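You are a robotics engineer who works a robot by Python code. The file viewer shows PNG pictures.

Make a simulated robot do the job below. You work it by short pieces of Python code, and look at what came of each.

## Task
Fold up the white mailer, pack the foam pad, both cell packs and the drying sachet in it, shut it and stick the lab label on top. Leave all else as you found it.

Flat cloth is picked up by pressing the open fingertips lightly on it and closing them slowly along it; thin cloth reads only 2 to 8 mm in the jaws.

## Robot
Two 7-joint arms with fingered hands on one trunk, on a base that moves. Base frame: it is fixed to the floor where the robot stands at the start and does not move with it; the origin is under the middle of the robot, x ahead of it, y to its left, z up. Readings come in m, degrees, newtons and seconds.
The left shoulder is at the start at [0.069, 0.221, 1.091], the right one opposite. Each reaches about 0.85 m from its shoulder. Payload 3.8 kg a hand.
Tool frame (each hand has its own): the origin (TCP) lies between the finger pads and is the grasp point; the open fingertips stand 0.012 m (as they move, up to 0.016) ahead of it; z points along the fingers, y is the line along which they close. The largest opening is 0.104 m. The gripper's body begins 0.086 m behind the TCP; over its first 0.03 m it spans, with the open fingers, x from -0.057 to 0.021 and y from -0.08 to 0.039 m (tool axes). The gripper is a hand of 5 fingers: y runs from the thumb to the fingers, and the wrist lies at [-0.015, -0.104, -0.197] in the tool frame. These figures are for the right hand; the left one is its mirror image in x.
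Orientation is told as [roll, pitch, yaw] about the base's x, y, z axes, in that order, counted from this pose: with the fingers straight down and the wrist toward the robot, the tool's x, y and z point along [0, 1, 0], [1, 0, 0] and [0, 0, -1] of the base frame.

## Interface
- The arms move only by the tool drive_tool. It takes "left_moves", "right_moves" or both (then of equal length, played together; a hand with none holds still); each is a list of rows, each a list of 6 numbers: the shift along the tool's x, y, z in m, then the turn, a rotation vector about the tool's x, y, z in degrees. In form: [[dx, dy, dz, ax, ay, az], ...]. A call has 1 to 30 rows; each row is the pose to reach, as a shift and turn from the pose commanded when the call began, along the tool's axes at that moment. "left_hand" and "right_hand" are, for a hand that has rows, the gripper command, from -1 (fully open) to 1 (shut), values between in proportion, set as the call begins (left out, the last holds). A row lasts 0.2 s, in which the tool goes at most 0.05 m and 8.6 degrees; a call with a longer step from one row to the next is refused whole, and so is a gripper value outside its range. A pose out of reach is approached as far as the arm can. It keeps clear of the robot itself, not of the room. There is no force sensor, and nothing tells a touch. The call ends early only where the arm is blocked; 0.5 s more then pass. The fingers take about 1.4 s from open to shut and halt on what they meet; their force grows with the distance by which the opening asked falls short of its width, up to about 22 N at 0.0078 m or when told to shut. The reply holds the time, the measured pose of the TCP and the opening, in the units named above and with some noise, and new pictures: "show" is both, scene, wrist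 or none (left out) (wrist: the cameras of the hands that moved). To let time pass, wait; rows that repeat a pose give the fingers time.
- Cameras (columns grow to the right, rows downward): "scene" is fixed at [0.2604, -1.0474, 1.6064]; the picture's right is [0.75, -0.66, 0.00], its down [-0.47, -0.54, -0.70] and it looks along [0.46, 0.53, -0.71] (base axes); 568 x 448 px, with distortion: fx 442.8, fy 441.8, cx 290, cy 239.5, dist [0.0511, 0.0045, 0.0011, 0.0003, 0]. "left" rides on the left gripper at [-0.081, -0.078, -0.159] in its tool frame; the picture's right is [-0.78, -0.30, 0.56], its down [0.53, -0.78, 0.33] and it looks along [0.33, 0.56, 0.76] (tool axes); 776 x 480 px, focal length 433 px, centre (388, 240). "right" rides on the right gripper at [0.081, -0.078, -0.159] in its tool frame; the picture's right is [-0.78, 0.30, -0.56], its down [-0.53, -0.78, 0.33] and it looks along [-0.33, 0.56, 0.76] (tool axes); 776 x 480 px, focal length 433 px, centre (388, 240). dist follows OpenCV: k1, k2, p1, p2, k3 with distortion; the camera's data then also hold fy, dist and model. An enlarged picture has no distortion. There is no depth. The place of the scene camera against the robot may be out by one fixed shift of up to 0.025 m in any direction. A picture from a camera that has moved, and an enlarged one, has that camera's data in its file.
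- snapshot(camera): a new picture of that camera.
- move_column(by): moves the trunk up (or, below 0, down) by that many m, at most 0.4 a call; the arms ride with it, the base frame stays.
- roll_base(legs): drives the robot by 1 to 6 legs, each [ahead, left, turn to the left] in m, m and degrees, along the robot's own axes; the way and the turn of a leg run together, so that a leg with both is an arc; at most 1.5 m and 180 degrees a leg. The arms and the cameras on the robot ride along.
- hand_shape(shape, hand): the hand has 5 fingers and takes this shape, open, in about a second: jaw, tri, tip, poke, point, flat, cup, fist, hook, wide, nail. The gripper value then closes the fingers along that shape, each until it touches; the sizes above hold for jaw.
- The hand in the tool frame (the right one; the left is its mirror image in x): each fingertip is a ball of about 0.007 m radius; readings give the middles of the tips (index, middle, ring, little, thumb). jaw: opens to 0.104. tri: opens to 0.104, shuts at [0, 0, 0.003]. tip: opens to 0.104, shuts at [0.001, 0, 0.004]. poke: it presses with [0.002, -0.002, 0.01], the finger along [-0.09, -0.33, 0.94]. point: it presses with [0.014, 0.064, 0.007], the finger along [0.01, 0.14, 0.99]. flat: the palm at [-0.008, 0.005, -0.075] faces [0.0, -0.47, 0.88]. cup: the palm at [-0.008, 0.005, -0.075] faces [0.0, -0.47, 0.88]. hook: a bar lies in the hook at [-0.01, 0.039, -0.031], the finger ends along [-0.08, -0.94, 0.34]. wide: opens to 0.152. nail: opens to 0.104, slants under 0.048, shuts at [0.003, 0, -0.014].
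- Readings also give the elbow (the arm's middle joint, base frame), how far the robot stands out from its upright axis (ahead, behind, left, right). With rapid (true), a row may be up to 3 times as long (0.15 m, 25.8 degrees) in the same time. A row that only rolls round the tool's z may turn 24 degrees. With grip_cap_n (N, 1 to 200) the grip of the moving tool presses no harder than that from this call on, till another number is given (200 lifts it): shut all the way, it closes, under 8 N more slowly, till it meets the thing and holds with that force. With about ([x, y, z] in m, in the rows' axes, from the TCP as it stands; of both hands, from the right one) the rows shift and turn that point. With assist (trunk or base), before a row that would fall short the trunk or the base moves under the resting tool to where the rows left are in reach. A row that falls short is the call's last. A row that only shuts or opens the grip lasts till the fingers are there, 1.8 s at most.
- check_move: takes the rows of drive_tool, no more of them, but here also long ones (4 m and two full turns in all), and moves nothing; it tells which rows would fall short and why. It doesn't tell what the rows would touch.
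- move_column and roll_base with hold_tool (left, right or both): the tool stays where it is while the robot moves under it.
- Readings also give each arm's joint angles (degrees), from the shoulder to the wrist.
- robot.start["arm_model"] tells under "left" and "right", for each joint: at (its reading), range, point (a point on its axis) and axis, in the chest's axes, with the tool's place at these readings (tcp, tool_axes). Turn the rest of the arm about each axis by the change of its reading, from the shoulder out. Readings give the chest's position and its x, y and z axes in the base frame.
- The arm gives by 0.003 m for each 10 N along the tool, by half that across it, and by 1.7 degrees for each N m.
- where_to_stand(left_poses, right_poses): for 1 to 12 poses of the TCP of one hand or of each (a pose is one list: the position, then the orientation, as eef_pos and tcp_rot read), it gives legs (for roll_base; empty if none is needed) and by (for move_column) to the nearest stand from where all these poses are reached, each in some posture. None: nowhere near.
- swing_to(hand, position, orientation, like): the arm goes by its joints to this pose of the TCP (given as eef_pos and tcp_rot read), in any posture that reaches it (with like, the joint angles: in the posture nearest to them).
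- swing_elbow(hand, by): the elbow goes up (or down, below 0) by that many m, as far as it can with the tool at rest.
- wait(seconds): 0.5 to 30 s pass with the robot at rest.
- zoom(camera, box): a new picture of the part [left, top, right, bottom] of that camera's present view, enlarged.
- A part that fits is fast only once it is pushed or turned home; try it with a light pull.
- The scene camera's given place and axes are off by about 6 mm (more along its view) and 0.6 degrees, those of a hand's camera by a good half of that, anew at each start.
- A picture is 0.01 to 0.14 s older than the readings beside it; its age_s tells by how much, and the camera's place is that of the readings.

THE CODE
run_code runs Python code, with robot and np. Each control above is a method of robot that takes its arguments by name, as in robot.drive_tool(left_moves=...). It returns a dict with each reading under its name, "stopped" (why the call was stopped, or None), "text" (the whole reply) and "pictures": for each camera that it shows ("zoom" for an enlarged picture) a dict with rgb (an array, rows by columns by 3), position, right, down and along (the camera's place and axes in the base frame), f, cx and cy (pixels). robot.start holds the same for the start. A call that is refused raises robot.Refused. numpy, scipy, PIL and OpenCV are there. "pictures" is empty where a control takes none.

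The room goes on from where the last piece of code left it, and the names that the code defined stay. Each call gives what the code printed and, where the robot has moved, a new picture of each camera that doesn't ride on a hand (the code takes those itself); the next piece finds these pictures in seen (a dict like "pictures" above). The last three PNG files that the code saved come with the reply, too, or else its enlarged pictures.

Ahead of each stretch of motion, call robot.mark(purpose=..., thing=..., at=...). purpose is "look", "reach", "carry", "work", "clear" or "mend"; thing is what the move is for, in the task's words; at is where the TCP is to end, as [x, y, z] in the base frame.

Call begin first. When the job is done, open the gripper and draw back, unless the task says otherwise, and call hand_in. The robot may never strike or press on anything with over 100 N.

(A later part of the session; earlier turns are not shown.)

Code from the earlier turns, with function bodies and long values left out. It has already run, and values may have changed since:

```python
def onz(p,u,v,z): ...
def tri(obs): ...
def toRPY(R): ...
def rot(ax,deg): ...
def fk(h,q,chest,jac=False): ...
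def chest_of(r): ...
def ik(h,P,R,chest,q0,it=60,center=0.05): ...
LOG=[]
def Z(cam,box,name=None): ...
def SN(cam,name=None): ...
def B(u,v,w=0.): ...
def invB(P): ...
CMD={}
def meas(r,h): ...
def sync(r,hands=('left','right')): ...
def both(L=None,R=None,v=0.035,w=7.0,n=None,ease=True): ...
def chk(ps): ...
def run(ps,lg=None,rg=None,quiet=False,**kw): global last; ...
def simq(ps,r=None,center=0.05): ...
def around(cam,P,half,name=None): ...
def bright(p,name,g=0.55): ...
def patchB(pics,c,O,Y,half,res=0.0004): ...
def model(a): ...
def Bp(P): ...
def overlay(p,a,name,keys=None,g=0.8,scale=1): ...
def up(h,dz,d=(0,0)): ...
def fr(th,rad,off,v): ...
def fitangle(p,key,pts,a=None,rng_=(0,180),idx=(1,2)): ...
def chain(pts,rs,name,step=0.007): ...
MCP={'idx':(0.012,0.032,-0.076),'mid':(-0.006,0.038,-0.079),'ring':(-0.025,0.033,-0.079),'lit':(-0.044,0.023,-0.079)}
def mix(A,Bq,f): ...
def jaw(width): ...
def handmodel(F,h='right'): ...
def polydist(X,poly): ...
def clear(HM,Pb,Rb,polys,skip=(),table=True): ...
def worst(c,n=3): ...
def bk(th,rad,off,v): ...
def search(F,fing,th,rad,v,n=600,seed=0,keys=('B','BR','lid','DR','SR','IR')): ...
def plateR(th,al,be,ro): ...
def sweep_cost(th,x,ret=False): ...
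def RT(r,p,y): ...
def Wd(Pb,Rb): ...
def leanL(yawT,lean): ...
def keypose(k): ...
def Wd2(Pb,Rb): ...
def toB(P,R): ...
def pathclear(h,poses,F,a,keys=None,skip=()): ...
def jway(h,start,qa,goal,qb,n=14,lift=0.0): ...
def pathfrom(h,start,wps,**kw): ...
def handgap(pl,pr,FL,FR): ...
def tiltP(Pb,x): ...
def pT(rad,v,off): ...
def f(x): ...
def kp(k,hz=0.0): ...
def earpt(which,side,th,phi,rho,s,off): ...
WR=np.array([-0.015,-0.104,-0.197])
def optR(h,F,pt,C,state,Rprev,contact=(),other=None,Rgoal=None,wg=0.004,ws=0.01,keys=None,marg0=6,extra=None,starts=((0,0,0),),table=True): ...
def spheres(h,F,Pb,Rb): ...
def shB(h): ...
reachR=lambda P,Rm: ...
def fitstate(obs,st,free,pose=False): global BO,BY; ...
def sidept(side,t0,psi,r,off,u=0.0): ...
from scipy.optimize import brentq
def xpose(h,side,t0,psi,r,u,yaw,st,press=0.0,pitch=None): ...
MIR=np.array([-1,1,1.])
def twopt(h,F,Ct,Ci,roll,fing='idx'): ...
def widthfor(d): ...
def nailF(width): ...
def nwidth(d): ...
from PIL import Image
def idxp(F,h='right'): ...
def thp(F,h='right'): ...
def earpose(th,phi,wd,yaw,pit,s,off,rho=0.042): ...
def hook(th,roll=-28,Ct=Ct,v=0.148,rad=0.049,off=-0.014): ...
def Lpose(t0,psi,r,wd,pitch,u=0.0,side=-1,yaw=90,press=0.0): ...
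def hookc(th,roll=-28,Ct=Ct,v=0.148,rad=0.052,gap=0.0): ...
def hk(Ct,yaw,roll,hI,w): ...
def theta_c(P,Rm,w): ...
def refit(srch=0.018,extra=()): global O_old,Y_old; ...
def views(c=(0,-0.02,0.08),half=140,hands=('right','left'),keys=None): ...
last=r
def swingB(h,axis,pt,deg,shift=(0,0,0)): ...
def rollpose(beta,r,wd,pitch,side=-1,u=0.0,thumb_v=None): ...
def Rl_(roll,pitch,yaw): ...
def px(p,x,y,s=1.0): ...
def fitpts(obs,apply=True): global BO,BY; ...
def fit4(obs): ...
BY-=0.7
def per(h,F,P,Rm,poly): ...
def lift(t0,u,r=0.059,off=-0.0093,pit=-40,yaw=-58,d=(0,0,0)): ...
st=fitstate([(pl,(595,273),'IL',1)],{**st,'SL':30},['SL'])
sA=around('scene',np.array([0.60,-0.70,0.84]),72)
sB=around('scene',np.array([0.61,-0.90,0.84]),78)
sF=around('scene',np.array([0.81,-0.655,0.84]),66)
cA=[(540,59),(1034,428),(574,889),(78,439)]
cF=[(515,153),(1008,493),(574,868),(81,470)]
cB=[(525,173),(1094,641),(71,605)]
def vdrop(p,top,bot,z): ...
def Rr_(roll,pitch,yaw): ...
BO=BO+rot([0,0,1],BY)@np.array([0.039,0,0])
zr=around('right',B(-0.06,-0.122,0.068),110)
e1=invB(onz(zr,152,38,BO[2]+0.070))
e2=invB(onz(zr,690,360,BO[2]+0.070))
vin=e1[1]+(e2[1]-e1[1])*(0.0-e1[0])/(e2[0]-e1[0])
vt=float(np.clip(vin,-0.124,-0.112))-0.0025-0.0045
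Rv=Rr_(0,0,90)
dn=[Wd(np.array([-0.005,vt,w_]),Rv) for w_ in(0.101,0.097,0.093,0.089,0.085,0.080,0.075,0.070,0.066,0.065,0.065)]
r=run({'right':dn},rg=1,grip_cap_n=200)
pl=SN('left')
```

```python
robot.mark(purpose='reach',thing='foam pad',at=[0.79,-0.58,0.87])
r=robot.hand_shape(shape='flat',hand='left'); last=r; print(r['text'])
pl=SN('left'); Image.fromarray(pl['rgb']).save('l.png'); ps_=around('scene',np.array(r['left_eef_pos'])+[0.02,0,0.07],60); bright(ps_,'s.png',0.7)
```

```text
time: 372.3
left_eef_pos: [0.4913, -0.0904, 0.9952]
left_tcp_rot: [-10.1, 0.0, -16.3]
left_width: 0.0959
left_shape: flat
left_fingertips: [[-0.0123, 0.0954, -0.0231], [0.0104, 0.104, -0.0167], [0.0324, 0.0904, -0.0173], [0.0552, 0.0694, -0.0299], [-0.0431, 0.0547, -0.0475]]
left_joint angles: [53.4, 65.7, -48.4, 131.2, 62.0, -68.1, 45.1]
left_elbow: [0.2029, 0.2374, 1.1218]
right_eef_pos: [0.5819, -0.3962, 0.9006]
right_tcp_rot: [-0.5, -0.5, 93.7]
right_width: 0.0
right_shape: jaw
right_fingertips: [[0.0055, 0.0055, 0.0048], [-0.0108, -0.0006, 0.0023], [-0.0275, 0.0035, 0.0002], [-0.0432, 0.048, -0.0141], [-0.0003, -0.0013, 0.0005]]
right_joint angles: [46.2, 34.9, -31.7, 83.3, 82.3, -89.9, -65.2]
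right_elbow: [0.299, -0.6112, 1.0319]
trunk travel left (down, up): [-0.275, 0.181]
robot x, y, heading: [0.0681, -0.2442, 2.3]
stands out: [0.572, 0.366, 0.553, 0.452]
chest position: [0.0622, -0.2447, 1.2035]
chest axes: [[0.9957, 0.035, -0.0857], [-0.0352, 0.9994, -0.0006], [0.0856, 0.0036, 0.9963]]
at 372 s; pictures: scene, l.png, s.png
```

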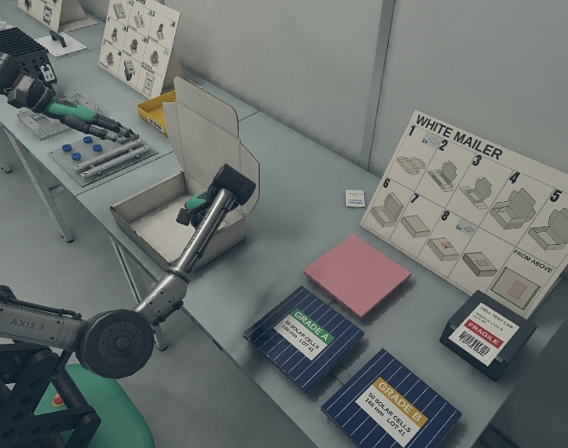

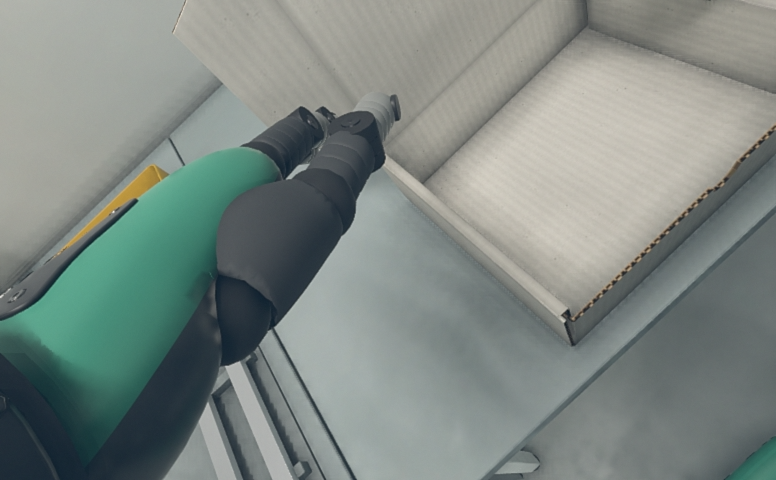

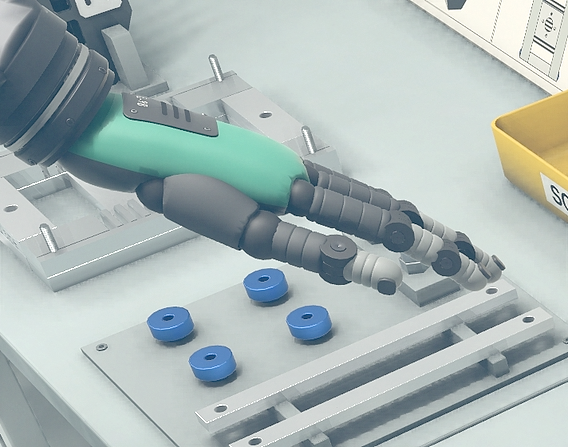

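```python
def rect(p,c,z,idx=None):
    X=np.array([onz(p,*px(p,*q,2),z) for q in c]); return X
XA=rect(sA,cA,0.849); XF=rect(sF,cF,0.847); XB=rect(sB,cB,0.849); XB=np.array([XB[0],XB[1],XB[1]+XB[2]-XB[0],XB[2]])
def cy(X):
    d=(X[0]-X[3])+(X[1]-X[2]); e=(X[0]-X[1])+(X[3]-X[2]); return X.mean(0),(np.degrees(np.arctan2(d[1],d[0]))+np.degrees(np.arctan2(e[1],e[0]))-90)/2,np.linalg.norm(d)/2,np.linalg.norm(e)/2
ITEM={k:cy(X) for k,X in(('foam',XF),('A',XA),('B',XB))}
for k,v in ITEM.items(): print(k,np.round(v[0],4),np.round(v[1:],4))
FT={'left':np.array(last['left_fingertips'])}; FT['right']=FT['left']*MIR
def flatF(h):
    T=FT[h]*(MIR if h=='left' else 1); F={}
    for k,t in zip(('idx','mid','ring','lit'),T): m=np.array(MCP[k]); F[k]=[tuple(m+(t-m)*0.48),tuple(m+(t-m)*0.78),tuple(t)]
    b=np.array([0.02,-0.02,-0.11]); F['th']=[tuple(b+(T[4]-b)*0.45),tuple(b+(T[4]-b)*0.78),tuple(T[4])]; return F
f_t=np.array([0,np.cos(np.radians(43)),np.sin(np.radians(43))]); n_t=np.array([0,-f_t[2],f_t[1]])
def flatR(h,tau=24,lean=3):
    s=1 if h=='right' else -1   # palm faces s*y
    f=np.array([np.sin(np.radians(tau)),s*np.sin(np.radians(lean)),-np.cos(np.radians(tau))]); f/=np.linalg.norm(f); n=np.array([0,s,0.]); n-=f*(n@f); n/=np.linalg.norm(n)
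    R0=np.c_[f,n,np.cross(f,n)]@np.c_[f_t,n_t,np.cross(f_t,n_t)].T
    g=lambda a:(rot(f,a)@R0@(FT[h][2]-FT[h][1]))[1]*s-0.001
    a=brentq(g,-45,45); return rot(f,a)@R0,a
def grip(h,C,yaw,hw,d=0.0,dz=-0.002,tau=24,du=0.0):
    s=1 if h=='right' else -1; Rz=rot([0,0,1],yaw); R0,a=flatR(h,tau); Rm=Rz@R0; pt=(FT[h][1]+FT[h][2])/2
    return np.array(C)+Rz@np.array([du,-s*(hw+0.007+d),dz])-Rm@pt,Rm
for h in('left','right'):
    R0,a=flatR(h); print(h,round(a,1),np.round((FT[h]-(FT[h][1]+FT[h][2])/2)@R0.T,4).tolist(),np.round(toRPY(R0)))
Cbox=B(0.004,0,0.006)
for h in('left','right'):
    P,Rm=grip(h,Cbox,BY,0.085,0.004); print(h,worst(clear(handmodel(flatF(h),h),*toB(P,Rm),model(st)),5))
ch0=chest_of(last); xy0=np.array(last['robot x, y, heading'][:2])
tasks=[('foam',ITEM['foam'][0]-[0,0,.005],ITEM['foam'][1]),('A',ITEM['A'][0]-[0,0,.006],ITEM['A'][1]),('Aup',ITEM['A'][0]+[-0.01,0,.075],ITEM['A'][1]),('mid',np.array([0.58,-0.5,0.925]),3),('B',ITEM['B'][0]-[0,0,.006],ITEM['B'][1]),('Bup',ITEM['B'][0]+[0,0.1,.05],ITEM['B'][1]),('boxup',B(0,0,0.1),BY),('box',Cbox,BY)]
for sx,sy,dz in((0.12,-0.59,0),(0.12,-0.59,0.06),(0.09,-0.59,0.04),(0.15,-0.59,0.08)):
    ch=(ch0[0]+[sx-xy0[0],sy-xy0[1],dz],ch0[1]); print('stand',sx,sy,dz)
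    for h in('left','right'):
        o=[]
        for nm_,C,yw in tasks:
            P,Rm=grip(h,C,yw,0.085); wr_=P+Rm@(WR*(MIR if h=='left' else 1)); sh=fk(h,last[h+'_joint angles'],ch)[2][1]; o.append((nm_,round(np.linalg.norm(wr_-sh),2)))
        print('  ',h,o)
```

```text
foam [ 0.7922 -0.6608  0.847 ] [1.1459 0.1701 0.1685]
A [ 0.596  -0.6983  0.849 ] [4.0825 0.1681 0.1682]
B [ 0.6033 -0.9084  0.849 ] [1.2102 0.1687 0.1686]
left 18.2 [[0.0278, -0.0071, 0.0188], [0.0129, 0.0005, 0.0001], [-0.0129, -0.0005, -0.0001], [-0.0439, 0.003, 0.0122], [0.0325, -0.0237, 0.0727]] [-30.  38.  50.]
right -18.2 [[0.0278, 0.0071, 0.0188], [0.0129, -0.0005, 0.0001], [-0.0129, 0.0005, -0.0001], [-0.0439, -0.003, 0.0122], [0.0325, 0.0237, 0.0727]] [ 30.  38. -50.]
left [('base', 'ring_tip', -5), ('table', 'ring_tip', 0), ('IL', 'lit', 6), ('FL', 'lit', 10), ('SL', 'lit', 12)]
right [('base', 'ring_tip', -5), ('table', 'ring_tip', 0), ('IR', 'lit', 6), ('FR', 'lit', 10), ('SR', 'lit', 12)]
stand 0.12 -0.59 0
   left [('foam', np.float64(0.58)), ('A', np.float64(0.43)), ('Aup', np.float64(0.41)), ('mid', np.float64(0.33)), ('B', np.float64(0.58)), ('Bup', np.float64(0.49)), ('boxup', np.float64(0.37)), ('box', np.float64(0.39))]
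   right [('foam', np.float64(0.54)), ('A', np.float64(0.35)), ('Aup', np.float64(0.33)), ('mid', np.float64(0.38)), ('B', np.float64(0.41)), ('Bup', np.float64(0.36)), ('boxup', np.float64(0.53)), ('box', np.float64(0.55))]
stand 0.12 -0.59 0.06
   left [('foam', np.float64(0.6)), ('A', np.float64(0.45)), ('Aup', np.float64(0.42)), ('mid', np.float64(0.34)), ('B', np.float64(0.59)), ('Bup', np.float64(0.5)), ('boxup', np.float64(0.38)), ('box', np.float64(0.41))]
   right [('foam', np.float64(0.56)), ('A', np.float64(0.38)), ('Aup', np.float64(0.34)), ('mid', np.float64(0.39)), ('B', np.float64(0.43)), ('Bup', np.float64(0.37)), ('boxup', np.float64(0.54)), ('box', np.float64(0.57))]
stand 0.09 -0.59 0.04
   left [('foam', np.float64(0.62)), ('A', np.float64(0.46)), ('Aup', np.float64(0.44)), ('mid', np.float64(0.36)), ('B', np.float64(0.6)), ('Bup', np.float64(0.52)), ('boxup', np.float64(0.4)), ('box', np.float64(0.43))]
   right [('foam', np.float64(0.58)), ('A', np.float64(0.4)), ('Aup', np.float64(0.36)), ('mid', np.float64(0.41)), ('B', np.float64(0.45)), ('Bup', np.float64(0.39)), ('boxup', np.float64(0.56)), ('box', np.float64(0.58))]
stand 0.15 -0.59 0.08
   left [('foam', np.float64(0.58)), ('A', np.float64(0.43)), ('Aup', np.float64(0.4)), ('mid', np.float64(0.32)), ('B', np.float64(0.58)), ('Bup', np.float64(0.49)), ('boxup', np.float64(0.36)), ('box', np.float64(0.4))]
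   right [('foam', np.float64(0.53)), ('A', np.float64(0.36)), ('Aup', np.float64(0.32)), ('mid', np.float64(0.37)), ('B', np.float64(0.41)), ('Bup', np.float64(0.35)), ('boxup', np.float64(0.53)), ('box', np.float64(0.56))]
at 372 s; pictures: none, as the robot has not moved
```

```python
for l in LOG[::-1]:
    if abs(l['time']-297.6)<0.05: break
P,Rm=meas(l,'left'); o=P+Rm@np.array([-0.081,-0.078,-0.159]); rr,dd,aa=[Rm@np.array(v) for v in([-0.78,-0.30,0.56],[0.53,-0.78,0.33],[0.33,0.56,0.76])]
for q in((745,172),(660,130),(776,200)):
    d=aa+rr*(q[0]-388)/433+dd*(q[1]-240)/433; print(q,np.round(o-d*o[2]/d[2],2))
def pair(C,yaw,hw=0.085,d=0.0,dz=-0.002): return {h:grip(h,C,yaw,hw,d,dz) for h in('left','right')}
trav=pair(B(-0.03,-0.01,0.135),BY,d=0.02)
wr=[(CMD['right'][0]+[0,0,0.045],CMD['right'][1]),Wd(np.array([-0.03,-0.1,0.15]),Rr_(8,12,40)),trav['right']]
ps=both([trav['left']],wr,v=0.03,w=8.0); print(len(ps['right']))
print(handgap(ps['left'],ps['right'],flatF('left'),jaw(0)),min(pathclear('right',ps['right'][3:],jaw(0.05),st),key=lambda a:a[2]),min(pathclear('left',ps['left'],flatF('left'),st),key=lambda a:a[2]),pathclear('right',ps['right'][-1:],flatF('right'),st))
simq(ps); chk(ps)
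def simstand(seqs,q0,dxy):
    ch=(ch0[0]+[dxy[0],dxy[1],0],ch0[1])
    for h in('left','right'):
        q=np.array(q0[h]); out=[]; prev=None
        for nm_,pp in seqs:
            rows=pathfrom(h,prev,[pp[h]]) if prev is not None else [pp[h]]; prev=pp[h]; mm=999; ee=0
            for P,Rm in rows: q,e,mg,pts=ik(h,P,Rm,ch,q,it=25); mm=min(mm,mg); ee=max(ee,e)
            out.append((nm_,round(mm),round(ee,3),np.round(q).astype(int).tolist(),np.round(pts[3],2).tolist()))
        print(h); [print('  ',o_) for o_ in out]
q0={}
for h in ps:
    q=np.array(last[h+'_joint angles'])
    for P,Rm in ps[h]: q,*_=ik(h,P,Rm,ch0,q,it=20)
    q0[h]=q
dxy=np.array([0.125,-0.595])-xy0; sh=np.r_[dxy,0]
seqs=[('trav',{h:(trav[h][0]+sh,trav[h][1]) for h in trav})]+[(n_,pair(C,yw)) for n_,C,yw in [tasks[0],tasks[2],tasks[3],tasks[6],tasks[7],tasks[6],tasks[2],tasks[1],tasks[5],tasks[4]]]
simstand(seqs,q0,dxy)
```

```text
(745, 172) [ 0.06 -1.04  0.  ]
(660, 130) [ 0.14 -1.44  0.  ]
(776, 200) [ 0.06 -0.9   0.  ]
26
((88, 'cam', 'cam'), 18) ('IR', 'mid_tip', 44) ('IL', 'ring_tip', 59) [('IR', 'ring_tip', 56)]
left end [ 76.  35. -70. 118.  62. -88. 148.] worst (13, 0, array([ 55.,  65., -50., 131.,  61., -69.,  48.])) emax 0.0000 elbow zmin 1.12
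right end [ 77.  59. -70. 124.  73. -78. 131.] worst (20, 25, array([ 77.,  59., -70., 124.,  73., -78., 131.])) emax 0.0000 elbow zmin 1.05
every row is in reach
left fingertips at the last pose, as now bent (base frame): [[0.568, -0.18, 0.977], [0.552, -0.173, 0.958], [0.528, -0.176, 0.958], [0.496, -0.175, 0.971], [0.574, -0.196, 1.03]]
right fingertips at the last pose, as now bent (base frame): [[0.528, -0.318, 1.008], [0.511, -0.324, 1.006], [0.499, -0.334, 0.998], [0.51, -0.375, 0.975], [0.519, -0.32, 1.012]]
left
   ('trav', 24, np.float64(0.0), [76, 34, -70, 118, 62, -89, 148], [0.39, -0.22, 1.13])
   ('foam', 27, np.float64(0.0), [70, 5, -65, 55, 53, -69, 113], [0.42, -0.36, 1.09])
   ('Aup', 15, np.float64(0.0), [59, 15, -62, 111, 42, -100, 146], [0.39, -0.32, 1.04])
   ('mid', 15, np.float64(0.0), [57, 57, -55, 129, 62, -83, 134], [0.29, -0.14, 1.1])
   ('boxup', 14, np.float64(0.0), [48, 95, -50, 119, 92, -59, 96], [0.15, -0.08, 1.21])
   ('box', 26, np.float64(0.0), [40, 88, -55, 114, 82, -48, 97], [0.17, -0.08, 1.18])
   ('boxup', 25, np.float64(0.0), [45, 95, -47, 119, 92, -58, 96], [0.15, -0.08, 1.22])
   ('Aup', 14, np.float64(0.0), [61, 16, -64, 111, 44, -98, 148], [0.4, -0.31, 1.05])
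   ('A', 18, np.float64(0.0), [43, 12, -58, 106, 27, -94, 136], [0.34, -0.33, 0.98])
   ('Bup', 17, np.float64(0.0), [57, -6, -63, 88, 31, -95, 140], [0.39, -0.42, 1.03])
   ('B', 0, np.float64(0.002), [62, -23, -73, 59, 32, -79, 143], [0.38, -0.51, 1.07])
right
   ('trav', 20, np.float64(0.0), [77, 59, -70, 124, 73, -78, 131], [0.34, -1.05, 1.16])
   ('foam', 24, np.float64(0.0), [68, 32, -66, 72, 64, -67, 106], [0.41, -0.94, 1.09])
   ('Aup', 15, np.float64(0.0), [60, 67, -58, 129, 70, -75, 125], [0.3, -1.07, 1.13])
   ('mid', 15, np.float64(0.0), [64, 26, -66, 116, 51, -93, 145], [0.41, -0.91, 1.07])
   ('boxup', 7, np.float64(0.0), [72, -16, -73, 73, 43, -88, 147], [0.42, -0.7, 1.1])
   ('box', 6, np.float64(0.0), [58, -17, -72, 67, 30, -81, 142], [0.38, -0.69, 1.05])
   ('boxup', 6, np.float64(0.0), [71, -17, -72, 73, 42, -88, 147], [0.41, -0.7, 1.1])
   ('Aup', 11, np.float64(0.0), [58, 67, -56, 129, 69, -76, 125], [0.3, -1.07, 1.13])
   ('A', 16, np.float64(0.0), [47, 63, -58, 123, 58, -68, 122], [0.29, -1.06, 1.1])
   ('Bup', 20, np.float64(0.0), [44, 82, -47, 123, 78, -63, 109], [0.23, -1.1, 1.17])
   ('B', 23, np.float64(0.0), [36, 91, -50, 111, 89, -48, 89], [0.2, -1.11, 1.19])
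at 372 s; pictures: scene
```

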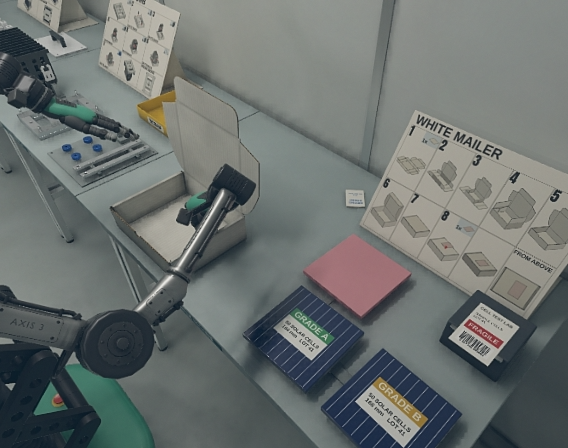

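```python
robot.mark(purpose='reach',thing='foam pad',at=[0.79,-0.75,0.87])
r=run(ps,grip_cap_n=200)
r=robot.hand_shape(shape='flat',hand='right'); last=r; print(r['left_fingertips'],r['right_fingertips'])
pl=SN('left'); pr=SN('right'); Image.fromarray(pl['rgb']).save('l.png'); Image.fromarray(pr['rgb']).save('r.png')
ps_=around('scene',B(0,0,0.05),100); overlay(ps_,st,'s.png',scale=1.6,keys=['base','SL','SR','IL','IR','F','B','lid','DL','DR'])
```

```text
t 378.1 stopped: None
  left box [-0.0576  0.0234  0.1907] err mm [ 2.1 -0.3  1.3] ang 0.3 w 0.0001 q [57, 25, -51, 118, 49, -103, 139] elb [0.32 0.09 1.05]
     idx [0.0007 0.0958 0.153 ] mid [-0.0141  0.1057  0.1354] thumb [0.0031 0.0795 0.2049]
  right box [-0.0593 -0.044   0.1879] err mm [ 0.4 -0.3 -1.5] ang 0.4 w 0.0 q [43, 40, -31, 125, 56, -102, 120] elb [ 0.28 -0.64  1.03]
     idx [-0.0515 -0.0422  0.1835] mid [-0.0688 -0.0453  0.1824] thumb [-0.0598 -0.0439  0.187 ]
[[-0.0121, 0.0967, -0.0238], [0.0108, 0.1059, -0.0197], [0.0324, 0.0981, -0.0239], [0.054, 0.0764, -0.0362], [-0.0401, 0.0564, -0.0473]] [[0.011, 0.0927, -0.0201], [-0.0105, 0.1028, -0.0156], [-0.0335, 0.0935, -0.0199], [-0.053, 0.0727, -0.0304], [0.044, 0.0535, -0.045]]
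at 379 s; pictures: scene, l.png, r.png, s.png
```

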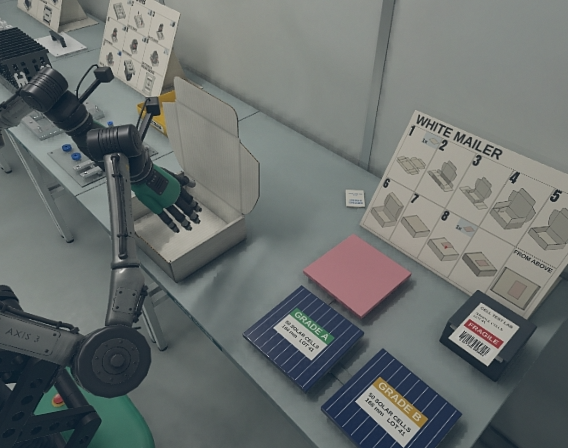

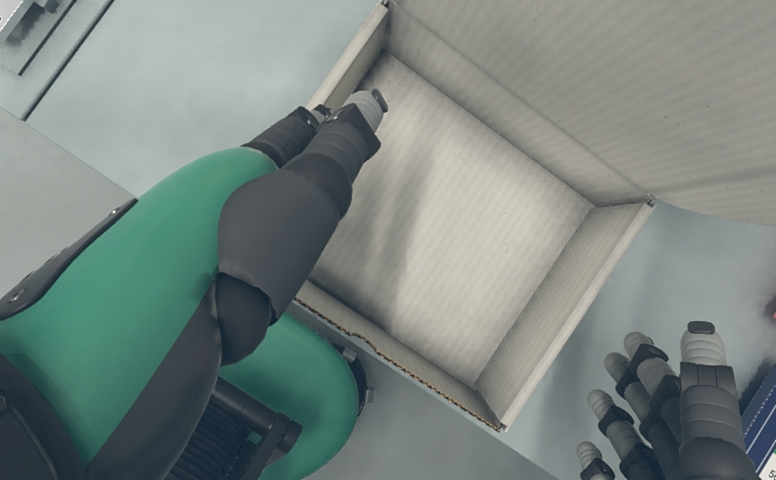

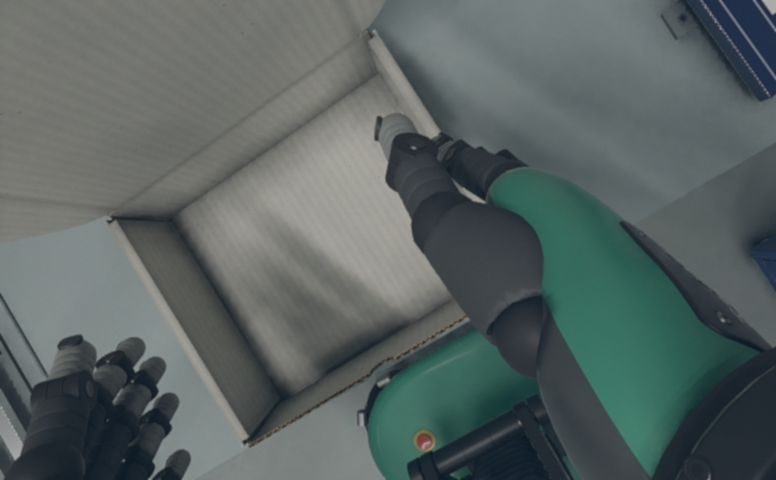

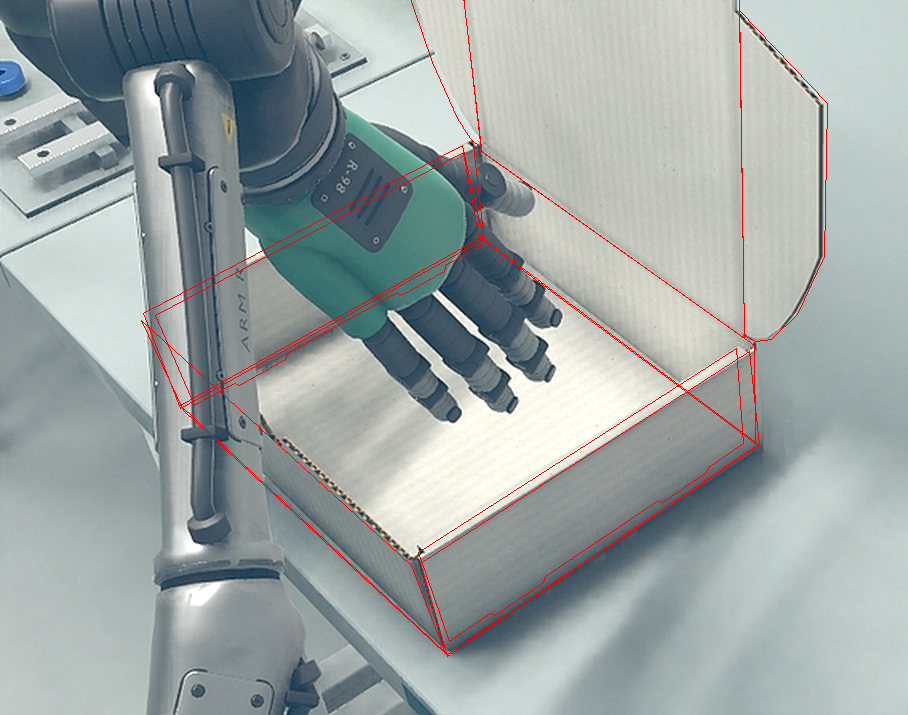

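```python
print('cabinet',np.round(onz(pr,765,262,0.05),2),np.round(onz(pr,755,250,0.1),2),np.round(onz(pr,755,250,0.3),2))
for nm_,a,b in[('floor BL',(384,51),(174,219)),('floor BR',(595,206),(378,73))]:
    X,e=tri([(pl,*a),(pr,*b)]); print(nm_,np.round(invB(X),4),e)
for nm_,p,q,w_ in[('floor FR',pl,(474,386),0),('floor FL',pr,(280,398),0),('top FR',pl,(503,431),0.069),('top BR',pl,(655,203),0.069),('top FL',pr,(246,444),0.069),('top BL',pr,(108,219),0.069),('s botFR',ps_,px(ps_,451,653,1.6),-0.002),('s topFR',ps_,px(ps_,421,563,1.6),0.069),('s botBR',ps_,px(ps_,763,450,1.6),-0.002),('s topBR',ps_,px(ps_,756,348,1.6),0.069)]:
    print(nm_,np.round(invB(onz(p,*q,BO[2]+w_)),4))
```

```text
cabinet [ 0.07 -1.    0.05] [ 0.12 -0.97  0.1 ] [ 0.2  -0.86  0.3 ]
floor BL [ 0.1052  0.1158 -0.    ] [0.0014, 0.0014]
floor BR [ 0.1022 -0.1162  0.0006] [0.0005, 0.0005]
floor FR [-0.0929 -0.1118  0.    ]
floor FL [-0.0907  0.1235  0.    ]
top FR [-0.099  -0.1166  0.069 ]
top BR [ 0.1053 -0.1215  0.069 ]
top FL [-0.0965  0.1288  0.069 ]
top BL [0.1092 0.1245 0.069 ]
s botFR [-0.0991 -0.1239 -0.002 ]
s topFR [-0.102  -0.1261  0.069 ]
s botBR [ 0.1016 -0.1285 -0.002 ]
s topBR [ 0.1052 -0.1265  0.069 ]
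at 379 s; pictures: none, as the robot has not moved
```

```python
BO=B(0.004,0.002,0); BY-=0.9
FT={'left':np.array(last['left_fingertips'])}; FT['right']=FT['left']*MIR
def grip(h,C,yaw,hw,d=0.0,dz=-0.002,tau=22,du=0.0,lean=9):
    s=1 if h=='right' else -1; Rz=rot([0,0,1],yaw); R0,a=flatR(h,tau,lean); Rm=Rz@R0; pt=(FT[h][1]+FT[h][2])/2
    return np.array(C)+Rz@np.array([du,-s*(hw+0.007+d),dz])-Rm@pt,Rm
R0,a=flatR('left',22,9); print(round(a,1),np.round((FT['left']-(FT['left'][1]+FT['left'][2])/2)@R0.T,4).tolist())
Cbox=B(0.004,0,0.008)
for h in('left','right'):
    P,Rm=grip(h,Cbox,BY,0.085,0.004); print(h,worst(clear(handmodel(flatF(h),h),*toB(P,Rm),model(st)),5))
ch0=chest_of(last); q0={h:last[h+'_joint angles'] for h in('left','right')}
tasks=[('foam',ITEM['foam'][0]-[0,0,.005],ITEM['foam'][1]),('A',ITEM['A'][0]-[0,0,.006],ITEM['A'][1]),('Aup',ITEM['A'][0]+[-0.01,0,.075],ITEM['A'][1]),('mid',np.array([0.58,-0.5,0.925]),3),('B',ITEM['B'][0]-[0,0,.006],ITEM['B'][1]),('Bup',ITEM['B'][0]+[0,0.1,.05],ITEM['B'][1]),('boxup',B(0,0,0.1),BY),('box',Cbox,BY)]
dxy=np.array([0.13,-0.585])-xy0; sh=np.r_[dxy,0]
seqs=[('trav',{h:(CMD[h][0]+sh,CMD[h][1]) for h in CMD})]+[(n_,pair(C,yw)) for n_,C,yw in [tasks[0],tasks[2],tasks[3],tasks[6],tasks[7],tasks[6],tasks[2],tasks[1],tasks[5],tasks[4]]]
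simstand(seqs,q0,dxy)
def p6(P,Rm): return np.round(np.r_[P,toRPY(Rm)],4).tolist()
w=robot.where_to_stand(left_poses=[p6(*s[1]['left']) for s in seqs[1:]],right_poses=[p6(*s[1]['right']) for s in seqs[1:]]); print(w['text'])
```

```text
-0.3 [[0.0292, -0.0012, 0.0177], [0.0117, 0.0005, -0.0], [-0.0117, -0.0005, 0.0], [-0.041, -0.0026, 0.015], [0.0378, -0.0042, 0.0714]]
left [('base', 'mid_tip', -3), ('table', 'mid_tip', 2), ('IL', 'mid', 4), ('SL', 'mid', 9), ('FL', 'mid', 10)]
right [('base', 'mid_tip', -3), ('table', 'mid_tip', 2), ('IR', 'mid', 4), ('SR', 'mid', 9), ('FR', 'mid', 10)]
left
   ('trav', 17, np.float64(0.0), [64, 30, -58, 118, 54, -98, 143], [0.39, -0.23, 1.08])
   ('foam', 22, np.float64(0.0), [64, 3, -52, 56, 47, -69, 124], [0.42, -0.36, 1.07])
   ('Aup', 10, np.float64(0.0), [39, 2, -44, 113, 23, -105, 145], [0.34, -0.37, 0.97])
   ('mid', 9, np.float64(0.0), [36, 45, -31, 129, 57, -91, 142], [0.28, -0.16, 1.03])
   ('boxup', 15, np.float64(0.0), [18, 99, -22, 115, 106, -51, 105], [0.17, -0.07, 1.24])
   ('box', 29, np.float64(0.0), [15, 87, -28, 111, 93, -47, 104], [0.18, -0.07, 1.18])
   ('boxup', 29, np.float64(0.0), [24, 97, -27, 115, 104, -53, 105], [0.17, -0.07, 1.23])
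   ('Aup', 10, np.float64(0.0), [40, 3, -45, 113, 24, -105, 146], [0.34, -0.36, 0.97])
   ('A', 13, np.float64(0.0), [26, -1, -41, 108, 12, -95, 135], [0.29, -0.38, 0.94])
   ('Bup', 11, np.float64(0.0), [45, -12, -51, 91, 19, -95, 146], [0.36, -0.44, 1.0])
   ('B', 0, np.float64(0.007), [53, -23, -63, 63, 22, -78, 155], [0.36, -0.49, 1.04])
right
   ('trav', 19, np.float64(0.0), [52, 49, -42, 125, 63, -93, 125], [0.35, -1.01, 1.08])
   ('foam', 23, np.float64(0.0), [62, 32, -54, 72, 65, -68, 116], [0.41, -0.93, 1.07])
   ('Aup', 16, np.float64(0.0), [44, 68, -40, 128, 74, -73, 135], [0.28, -1.06, 1.12])
   ('mid', 16, np.float64(0.0), [45, 20, -46, 119, 41, -99, 149], [0.37, -0.88, 1.0])
   ('boxup', 5, np.float64(0.0), [57, -18, -58, 79, 26, -91, 155], [0.39, -0.69, 1.05])
   ('box', 5, np.float64(0.0), [46, -18, -58, 74, 17, -81, 150], [0.36, -0.69, 1.0])
   ('boxup', 5, np.float64(0.0), [57, -18, -58, 79, 26, -91, 155], [0.39, -0.69, 1.05])
   ('Aup', 9, np.float64(0.0), [36, 63, -30, 128, 71, -78, 134], [0.28, -1.05, 1.09])
   ('A', 18, np.float64(0.0), [26, 58, -32, 122, 61, -71, 128], [0.27, -1.04, 1.05])
   ('Bup', 22, np.float64(0.0), [15, 79, -14, 120, 84, -63, 118], [0.22, -1.09, 1.15])
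   ('B', 27, np.float64(0.0), [7, 94, -23, 106, 106, -44, 93], [0.21, -1.1, 1.21])
legs: [[0.0, -0.225, 0.0], [0.0, 0.0, -15.0]]
by: -0.2
at 379 s; pictures: scene
```

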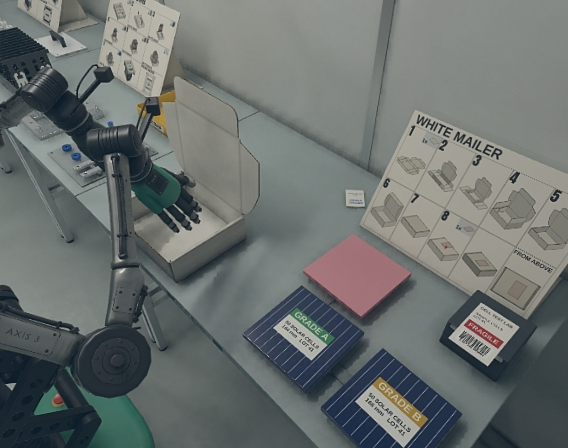

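```python
def leg_to(x,y,hd=None,r=None):
    r=r or last; x0,y0,h0=r['robot x, y, heading']; d=rot([0,0,1],-h0)@np.array([x-x0,y-y0,0]); return [round(d[0],4),round(d[1],4),0.0 if hd is None else round(hd-h0,2)]
for h in('left','right'):
    X=spheres(h,flatF(h),*toB(*CMD[h])); print(h,'max u',(X[:,0]+X[:,3]).max(),'min w',(X[:,2]-X[:,3]).min())
lg_=leg_to(0.13,-0.575); print(lg_)
r=robot.roll_base(legs=[lg_]); last=r; print(r['text']); sync(r)
pl=SN('left'); pr=SN('right'); Image.fromarray(pl['rgb']).save('l.png'); bright(pr,'r.png',0.8)
```

```text
left max u 0.003312926877108517 min w 0.1257378647029327
right max u 0.006144368445136729 min w 0.12573786470293266
[np.float64(0.0486), np.float64(-0.333), 0.0]
time: 381.7
left_eef_pos: [0.5789, -0.5821, 1.015]
left_tcp_rot: [-30.4, 37.6, 54.7]
left_width: 0.0001
left_shape: flat
left_fingertips: [[-0.0121, 0.0967, -0.0238], [0.0108, 0.1059, -0.0197], [0.0324, 0.0981, -0.0239], [0.054, 0.0764, -0.0362], [-0.0401, 0.0564, -0.0473]]
left_joint angles: [57.4, 25.3, -51.2, 118.2, 49.0, -102.9, 138.6]
left_elbow: [0.3804, -0.2382, 1.0466]
right_eef_pos: [0.5836, -0.6465, 1.0125]
right_tcp_rot: [30.5, 38.1, -45.9]
right_width: 0.0
right_shape: flat
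right_fingertips: [[0.011, 0.0927, -0.0201], [-0.0105, 0.1028, -0.0156], [-0.0329, 0.0985, -0.0247], [-0.0537, 0.0724, -0.0324], [0.0396, 0.0576, -0.0467]]
right_joint angles: [42.6, 39.6, -30.6, 124.7, 56.0, -102.0, 120.0]
right_elbow: [0.3492, -0.9604, 1.0321]
trunk travel left (down, up): [-0.275, 0.182]
robot x, y, heading: [0.1322, -0.5752, 2.6]
stands out: [0.524, 0.339, 0.39, 0.473]
chest position: [0.128, -0.5751, 1.2038]
chest axes: [[0.9951, 0.0442, -0.0881], [-0.0442, 0.999, 0.0012], [0.0881, 0.0027, 0.9961]]
at 382 s; pictures: scene, l.png, r.png
```

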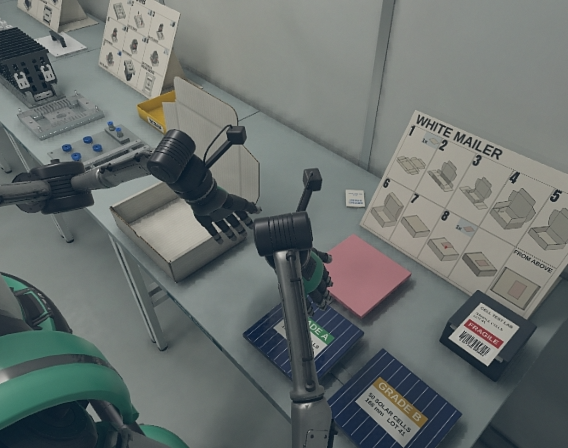

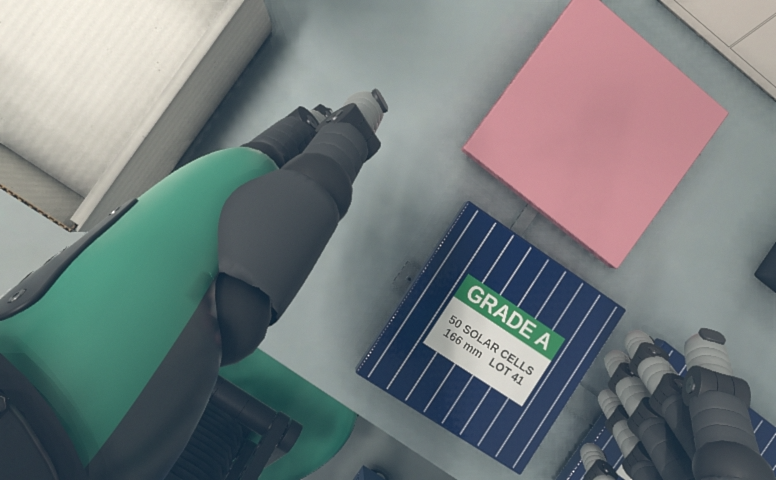

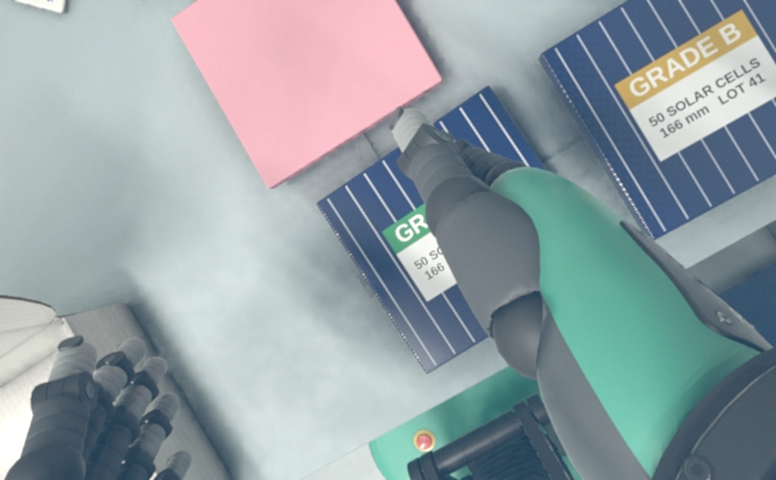

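```python
def T3(*o):
    X,e=tri(list(o)); return X,e
S=lambda p,q:(p,*px(p,*q,2))
res={}
for k,o in {'F_fl':[(pr,173,18),S(sF,cF[0])],'F_fr':[(pl,729,112),S(sF,cF[1])],'F_nr':[(pl,618,268),(pr,441,78),S(sF,cF[2])],'F_nl':[(pl,464,149),(pr,270,186),S(sF,cF[3])],
 'A_fl':[(pl,469,201),(pr,317,202),S(sA,cA[0])],'A_fr':[(pl,626,309),(pr,489,86),S(sA,cA[1])],'A_nr':[(pl,521,475),S(sA,cA[2])],'A_nl':[(pl,357,371),(pr,427,372),S(sA,cA[3])],
 'B_fl':[(pr,540,57),S(sB,cB[0])],'B_nl':[(pr,653,238),S(sB,cB[2])]}.items():
    X,e=tri(o); res[k]=X; hh=[x for x in o if x[0] is pl or x[0] is pr]
    print(k,np.round(X,4),e,'hands only',np.round(tri(hh)[0],4) if len(hh)>1 else '')
for k in 'FA': print(k,cy(np.array([res[k+'_'+c] for c in('fl','fr','nr','nl')])))
print(ITEM)
```

```text
F_fl [ 0.8671 -0.5809  0.8576] [0.0001, 0.0001] hands only 
F_fr [ 0.8786 -0.7438  0.8488] [0.0011, 0.0011] hands only 
F_nr [ 0.7097 -0.7477  0.8487] [0.0019, 0.0004, 0.0019] hands only [ 0.7105 -0.7479  0.8492]
F_nl [ 0.7062 -0.58    0.8475] [0.0006, 0.0009, 0.0012] hands only [ 0.7072 -0.5802  0.8456]
A_fl [ 0.6744 -0.6094  0.8492] [0.0012, 0.0009, 0.0012] hands only [ 0.6751 -0.6097  0.8475]
A_fr [ 0.6862 -0.7765  0.849 ] [0.0021, 0.002, 0.0003] hands only [ 0.6867 -0.7774  0.8473]
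A_nr [ 0.5193 -0.7887  0.8491] [0.0014, 0.0014] hands only 
A_nl [ 0.5073 -0.6212  0.8487] [0.0022, 0.0013, 0.0013] hands only [ 0.5078 -0.6217  0.8489]
B_fl [ 0.6846 -0.8218  0.849 ] [0.0013, 0.0013] hands only 
B_nl [ 0.518  -0.8265  0.8489] [0.0009, 0.0009] hands only 
F (array([ 0.7904, -0.6631,  0.8506]), np.float64(1.554227407234741), np.float64(0.16494946273859742), np.float64(0.16550181034762765))
A (array([ 0.5968, -0.6989,  0.849 ]), np.float64(4.098747444417938), np.float64(0.16744409745973735), np.float64(0.16776551335478862))
{'foam': (array([ 0.7922, -0.6608,  0.847 ]), np.float64(1.1459291071280617), np.float64(0.1701209319495231), np.float64(0.16846350131582433)), 'A': (array([ 0.596 , -0.6983,  0.849 ]), np.float64(4.082541595079732), np.float64(0.16807181486008377), np.float64(0.16821054301862093)), 'B': (array([ 0.6033, -0.9084,  0.849 ]), np.float64(1.210168267077833), np.float64(0.16872421853838646), np.float64(0.16862009496746613))}
at 382 s; pictures: none, as the robot has not moved
```

```python
GR={'foam':(np.array([0.7915,-0.6625,0.8435]),1.3),'A':(np.array([0.5968,-0.699,0.8432]),4.1),'B':(np.array([0.6035,-0.9085,0.8432]),1.4)}
def pair(C,yaw,d=0.0,dz=-0.001,hw=0.084,lean=6): return {h:grip(h,C,yaw,hw,d,dz,lean=lean) for h in('left','right')}
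def pairpath(wps,v=0.03,w=7,n=None,start=None):
    if start is None: return both([x['left'] for x in wps],[x['right'] for x in wps],v=v,w=w,n=n)
    N=n or max(len(pathfrom(h,start[h],[x[h] for x in wps],v=v,w=w)) for h in start)
    return {h:pathfrom(h,start[h],[x[h] for x in wps],n=N) for h in start}
def cat(*pp): return {h:sum([p[h] for p in pp],[]) for h in pp[0]}
def endof(p): return {h:p[h][-1] for h in p}
def tipsrep(r,C,yaw):
    for h in('left','right'):
        P,Rm=meas(r,h); T=np.array(r[h+'_fingertips']); print(h,'err',np.round((P-CMD[h][0])*1000,1),'tips',[np.round(rot([0,0,1],-yaw)@(P+Rm@t-C)*1000).astype(int).tolist() for t in T[:4]],'defl',np.round((T[:4]-FT[h][:4])@n_t*1000,1),'q',np.round(r[h+'_joint angles']).astype(int).tolist())
C,yw=GR['foam']
p1=pairpath([pair(C+[-0.01,0,0.06],yw,0.016),pair(C,yw,0.013)]); p2=pairpath([pair(C,yw,-0.004)],n=3,start=endof(p1))
print(len(p1['left'])); r=chk(cat(p1,p2))
if 'every row' in r['text']:
    robot.mark(purpose='reach',thing='foam pad',at=np.round(p2['right'][-1][0],3).tolist())
    r=run(cat(p1,p2),quiet=True); print(r['stopped']); tipsrep(r,C,yw)
    bright(around('left',C+[0,-0.085,0],120),'l.png',0.8); bright(around('right',C+[0,0.085,0],120),'r.png',0.8); bright(around('scene',C,70),'s.png',0.7)
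```

```text
11
every row is in reach
left fingertips at the last pose, as now bent (base frame): [[0.818, -0.575, 0.86], [0.801, -0.573, 0.842], [0.778, -0.574, 0.842], [0.747, -0.578, 0.857], [0.827, -0.581, 0.913]]
right fingertips at the last pose, as now bent (base frame): [[0.82, -0.742, 0.86], [0.804, -0.745, 0.843], [0.78, -0.749, 0.842], [0.751, -0.742, 0.858], [0.83, -0.741, 0.913]]
None
left err [-1.   2.9 -0.2] tips [[28, 88, 16], [10, 92, -3], [-13, 92, 0], [-42, 86, 14]] defl [ 0.  -1.8 -2.   0. ] q [67, -2, -54, 51, 44, -70, 126]
right err [-0.6  0.2  0.7] tips [[27, -80, 19], [11, -89, 0], [-12, -87, 0], [-42, -79, 16]] defl [ 5.4 -0.7 -0.4  5.5] q [52, 24, -34, 74, 47, -79, 110]
at 385 s; pictures: scene, l.png, r.png, s.png
```

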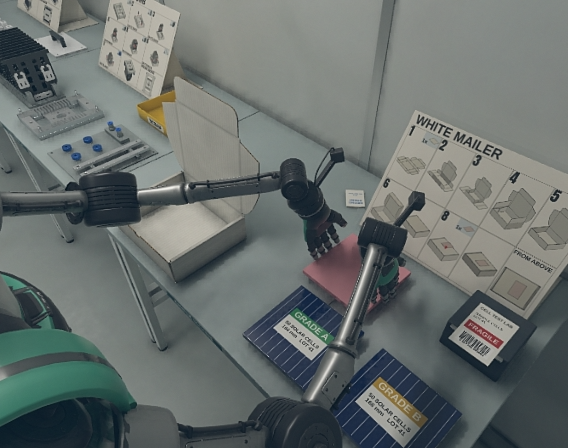

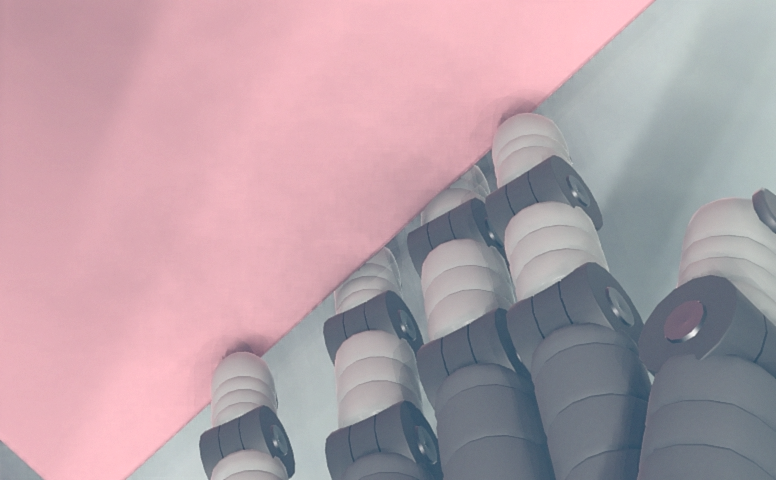

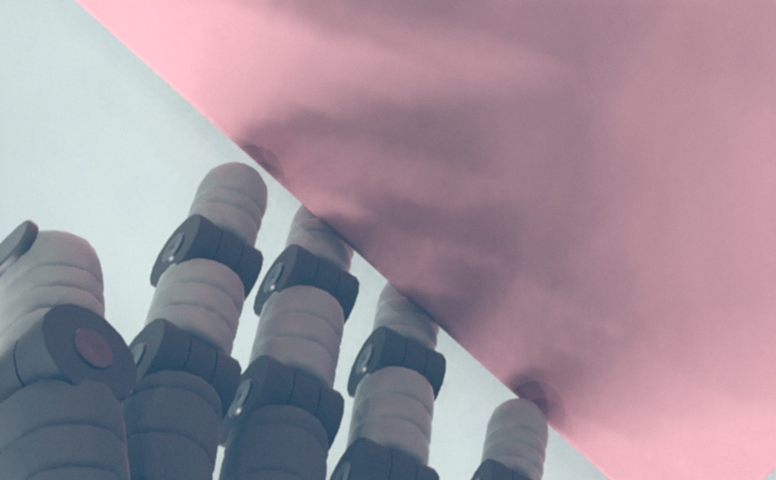

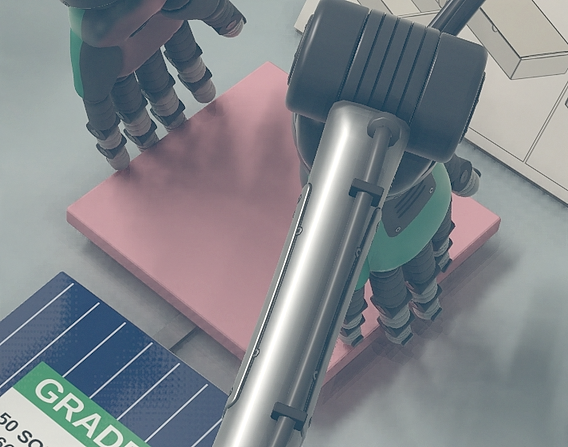

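```python
D=-0.008
p1=pairpath([pair(C,yw,D)],n=2); p2=pairpath([pair(C+[-0.005,0,0.03],yw,D)],n=3,start=endof(p1))
robot.mark(purpose='carry',thing='foam pad',at=np.round(pair(B(0.004,0,0.008),BY,D)['right'][0],3).tolist())
r=run(cat(p1,p2),quiet=True); print(r['stopped']); Cn=C+[-0.005,0,0.03]; tipsrep(r,Cn,yw)
pl=SN('left'); pr=SN('right'); bright(pl,'l.png',0.8); bright(pr,'r.png',0.8); ps_=around('scene',Cn,70); bright(ps_,'s.png',0.7)
```

```text
None
left err [ 1.4  5.6 -1.4] tips [[30, 87, 16], [13, 90, -2], [-11, 91, -2], [-40, 86, 13]] defl [ 0.   0.2 -2.2  0. ] q [70, 0, -58, 55, 48, -73, 129]
right err [ 1.5 -2.9  0.2] tips [[29, -80, 19], [14, -90, -1], [-10, -89, 1], [-40, -78, 16]] defl [ 4.5 -2.1 -2.4  5.5] q [54, 24, -33, 77, 47, -84, 112]
at 387 s; pictures: scene, l.png, r.png, s.png
```

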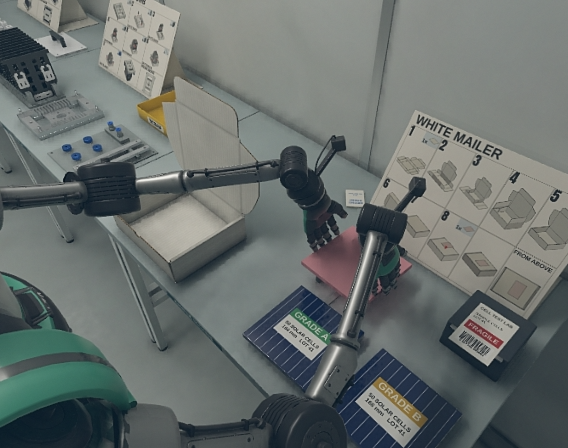

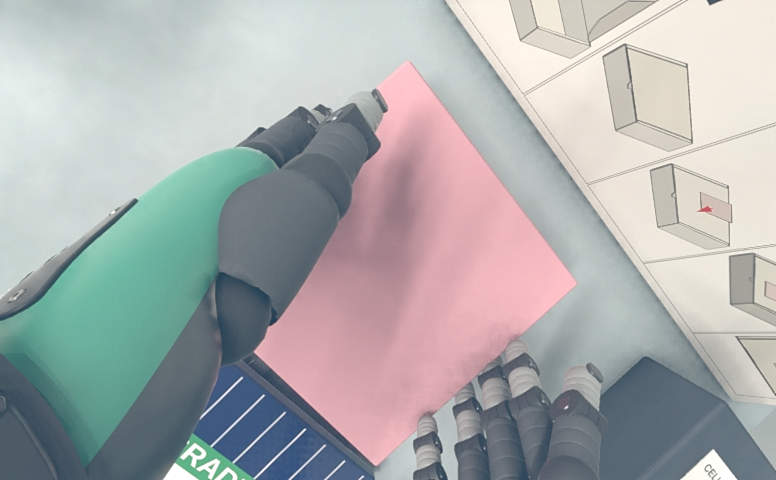

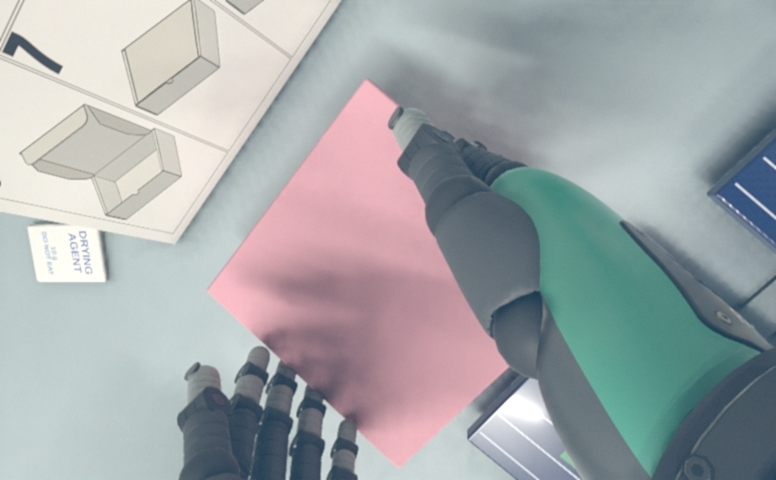

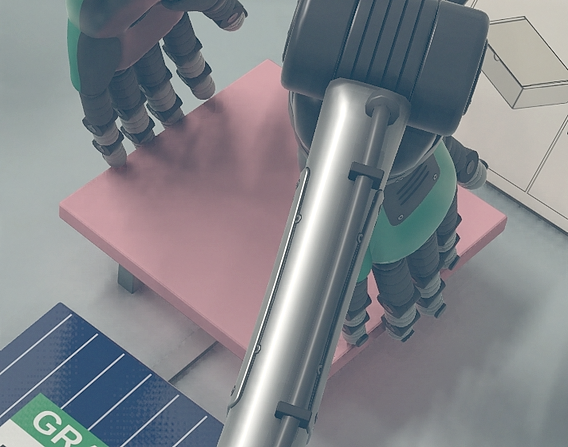

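```python
prS=pr
def held(obs,zt):
    out=[]
    for o in obs: out.append(tri(o)[0] if len(o)>1 else onz(*o[0],zt))
    X=np.array(out); print(np.round(X,4).tolist()); return cy(X)
c_,y_,a_,b_=held([[(pl,409,61),(pr,207,290)],[(pl,577,284),(pr,366,79)],[(pl,375,467),S(ps_,(648,762))],[(pr,399,468),S(ps_,(118,410))]],Cn[2]+0.005)
print(np.round(c_-Cn,4),y_,a_,b_)
tgt=B(0.003,0,0)
pw=[pair(np.array([0.66,-0.65,0.915]),2.0,D),pair(B(-0.012,-0.27,0.105),2.5,D),pair(B(-0.006,-0.05,0.105),BY,D),pair(B(0.002,0,0.095),BY,D)]
p1=pairpath(pw,v=0.028); print(len(p1['left'])); r=chk(p1)
if 'every row' in r['text']:
    r=run(p1,quiet=True); print(r['stopped']); Cn=B(0.002,0,0.095); tipsrep(r,Cn,BY)
    pl=SN('left'); pr=SN('right'); overlay(pl,st,'l.png',keys=['SL','SR','IL','IR','F','B']); overlay(pr,st,'r.png',keys=['SL','SR','IL','IR','F','B'])
```

```text
[[0.8719, -0.5725, 0.8775], [0.8759, -0.7415, 0.8768], [0.7117, -0.7463, 0.8844], [0.702, -0.5756, 0.8792]]
[0.0039 0.0035 0.006 ] 1.8358158077076112 0.1670996337964959 0.16998954550796902
24
every row is in reach
left fingertips at the last pose, as now bent (base frame): [[0.606, -0.188, 0.936], [0.589, -0.184, 0.917], [0.565, -0.186, 0.918], [0.535, -0.193, 0.932], [0.615, -0.193, 0.988]]
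right fingertips at the last pose, as now bent (base frame): [[0.613, -0.347, 0.936], [0.598, -0.354, 0.917], [0.573, -0.355, 0.917], [0.544, -0.349, 0.932], [0.623, -0.345, 0.988]]
None
left err [ 1.6  6.7 -2.6] tips [[31, 88, 15], [14, 91, -3], [-10, 91, -1], [-39, 87, 13]] defl [ 0.   0.4 -0.2  0. ] q [27, 89, -26, 118, 91, -60, 114]
right err [ 1.1 -5.9 -2.4] tips [[29, -85, 17], [14, -89, -2], [-12, -88, 0], [-42, -83, 13]] defl [3.8 2.7 2.8 3.8] q [74, -12, -74, 76, 46, -86, 166]
at 392 s; pictures: scene, l.png, r.png
```

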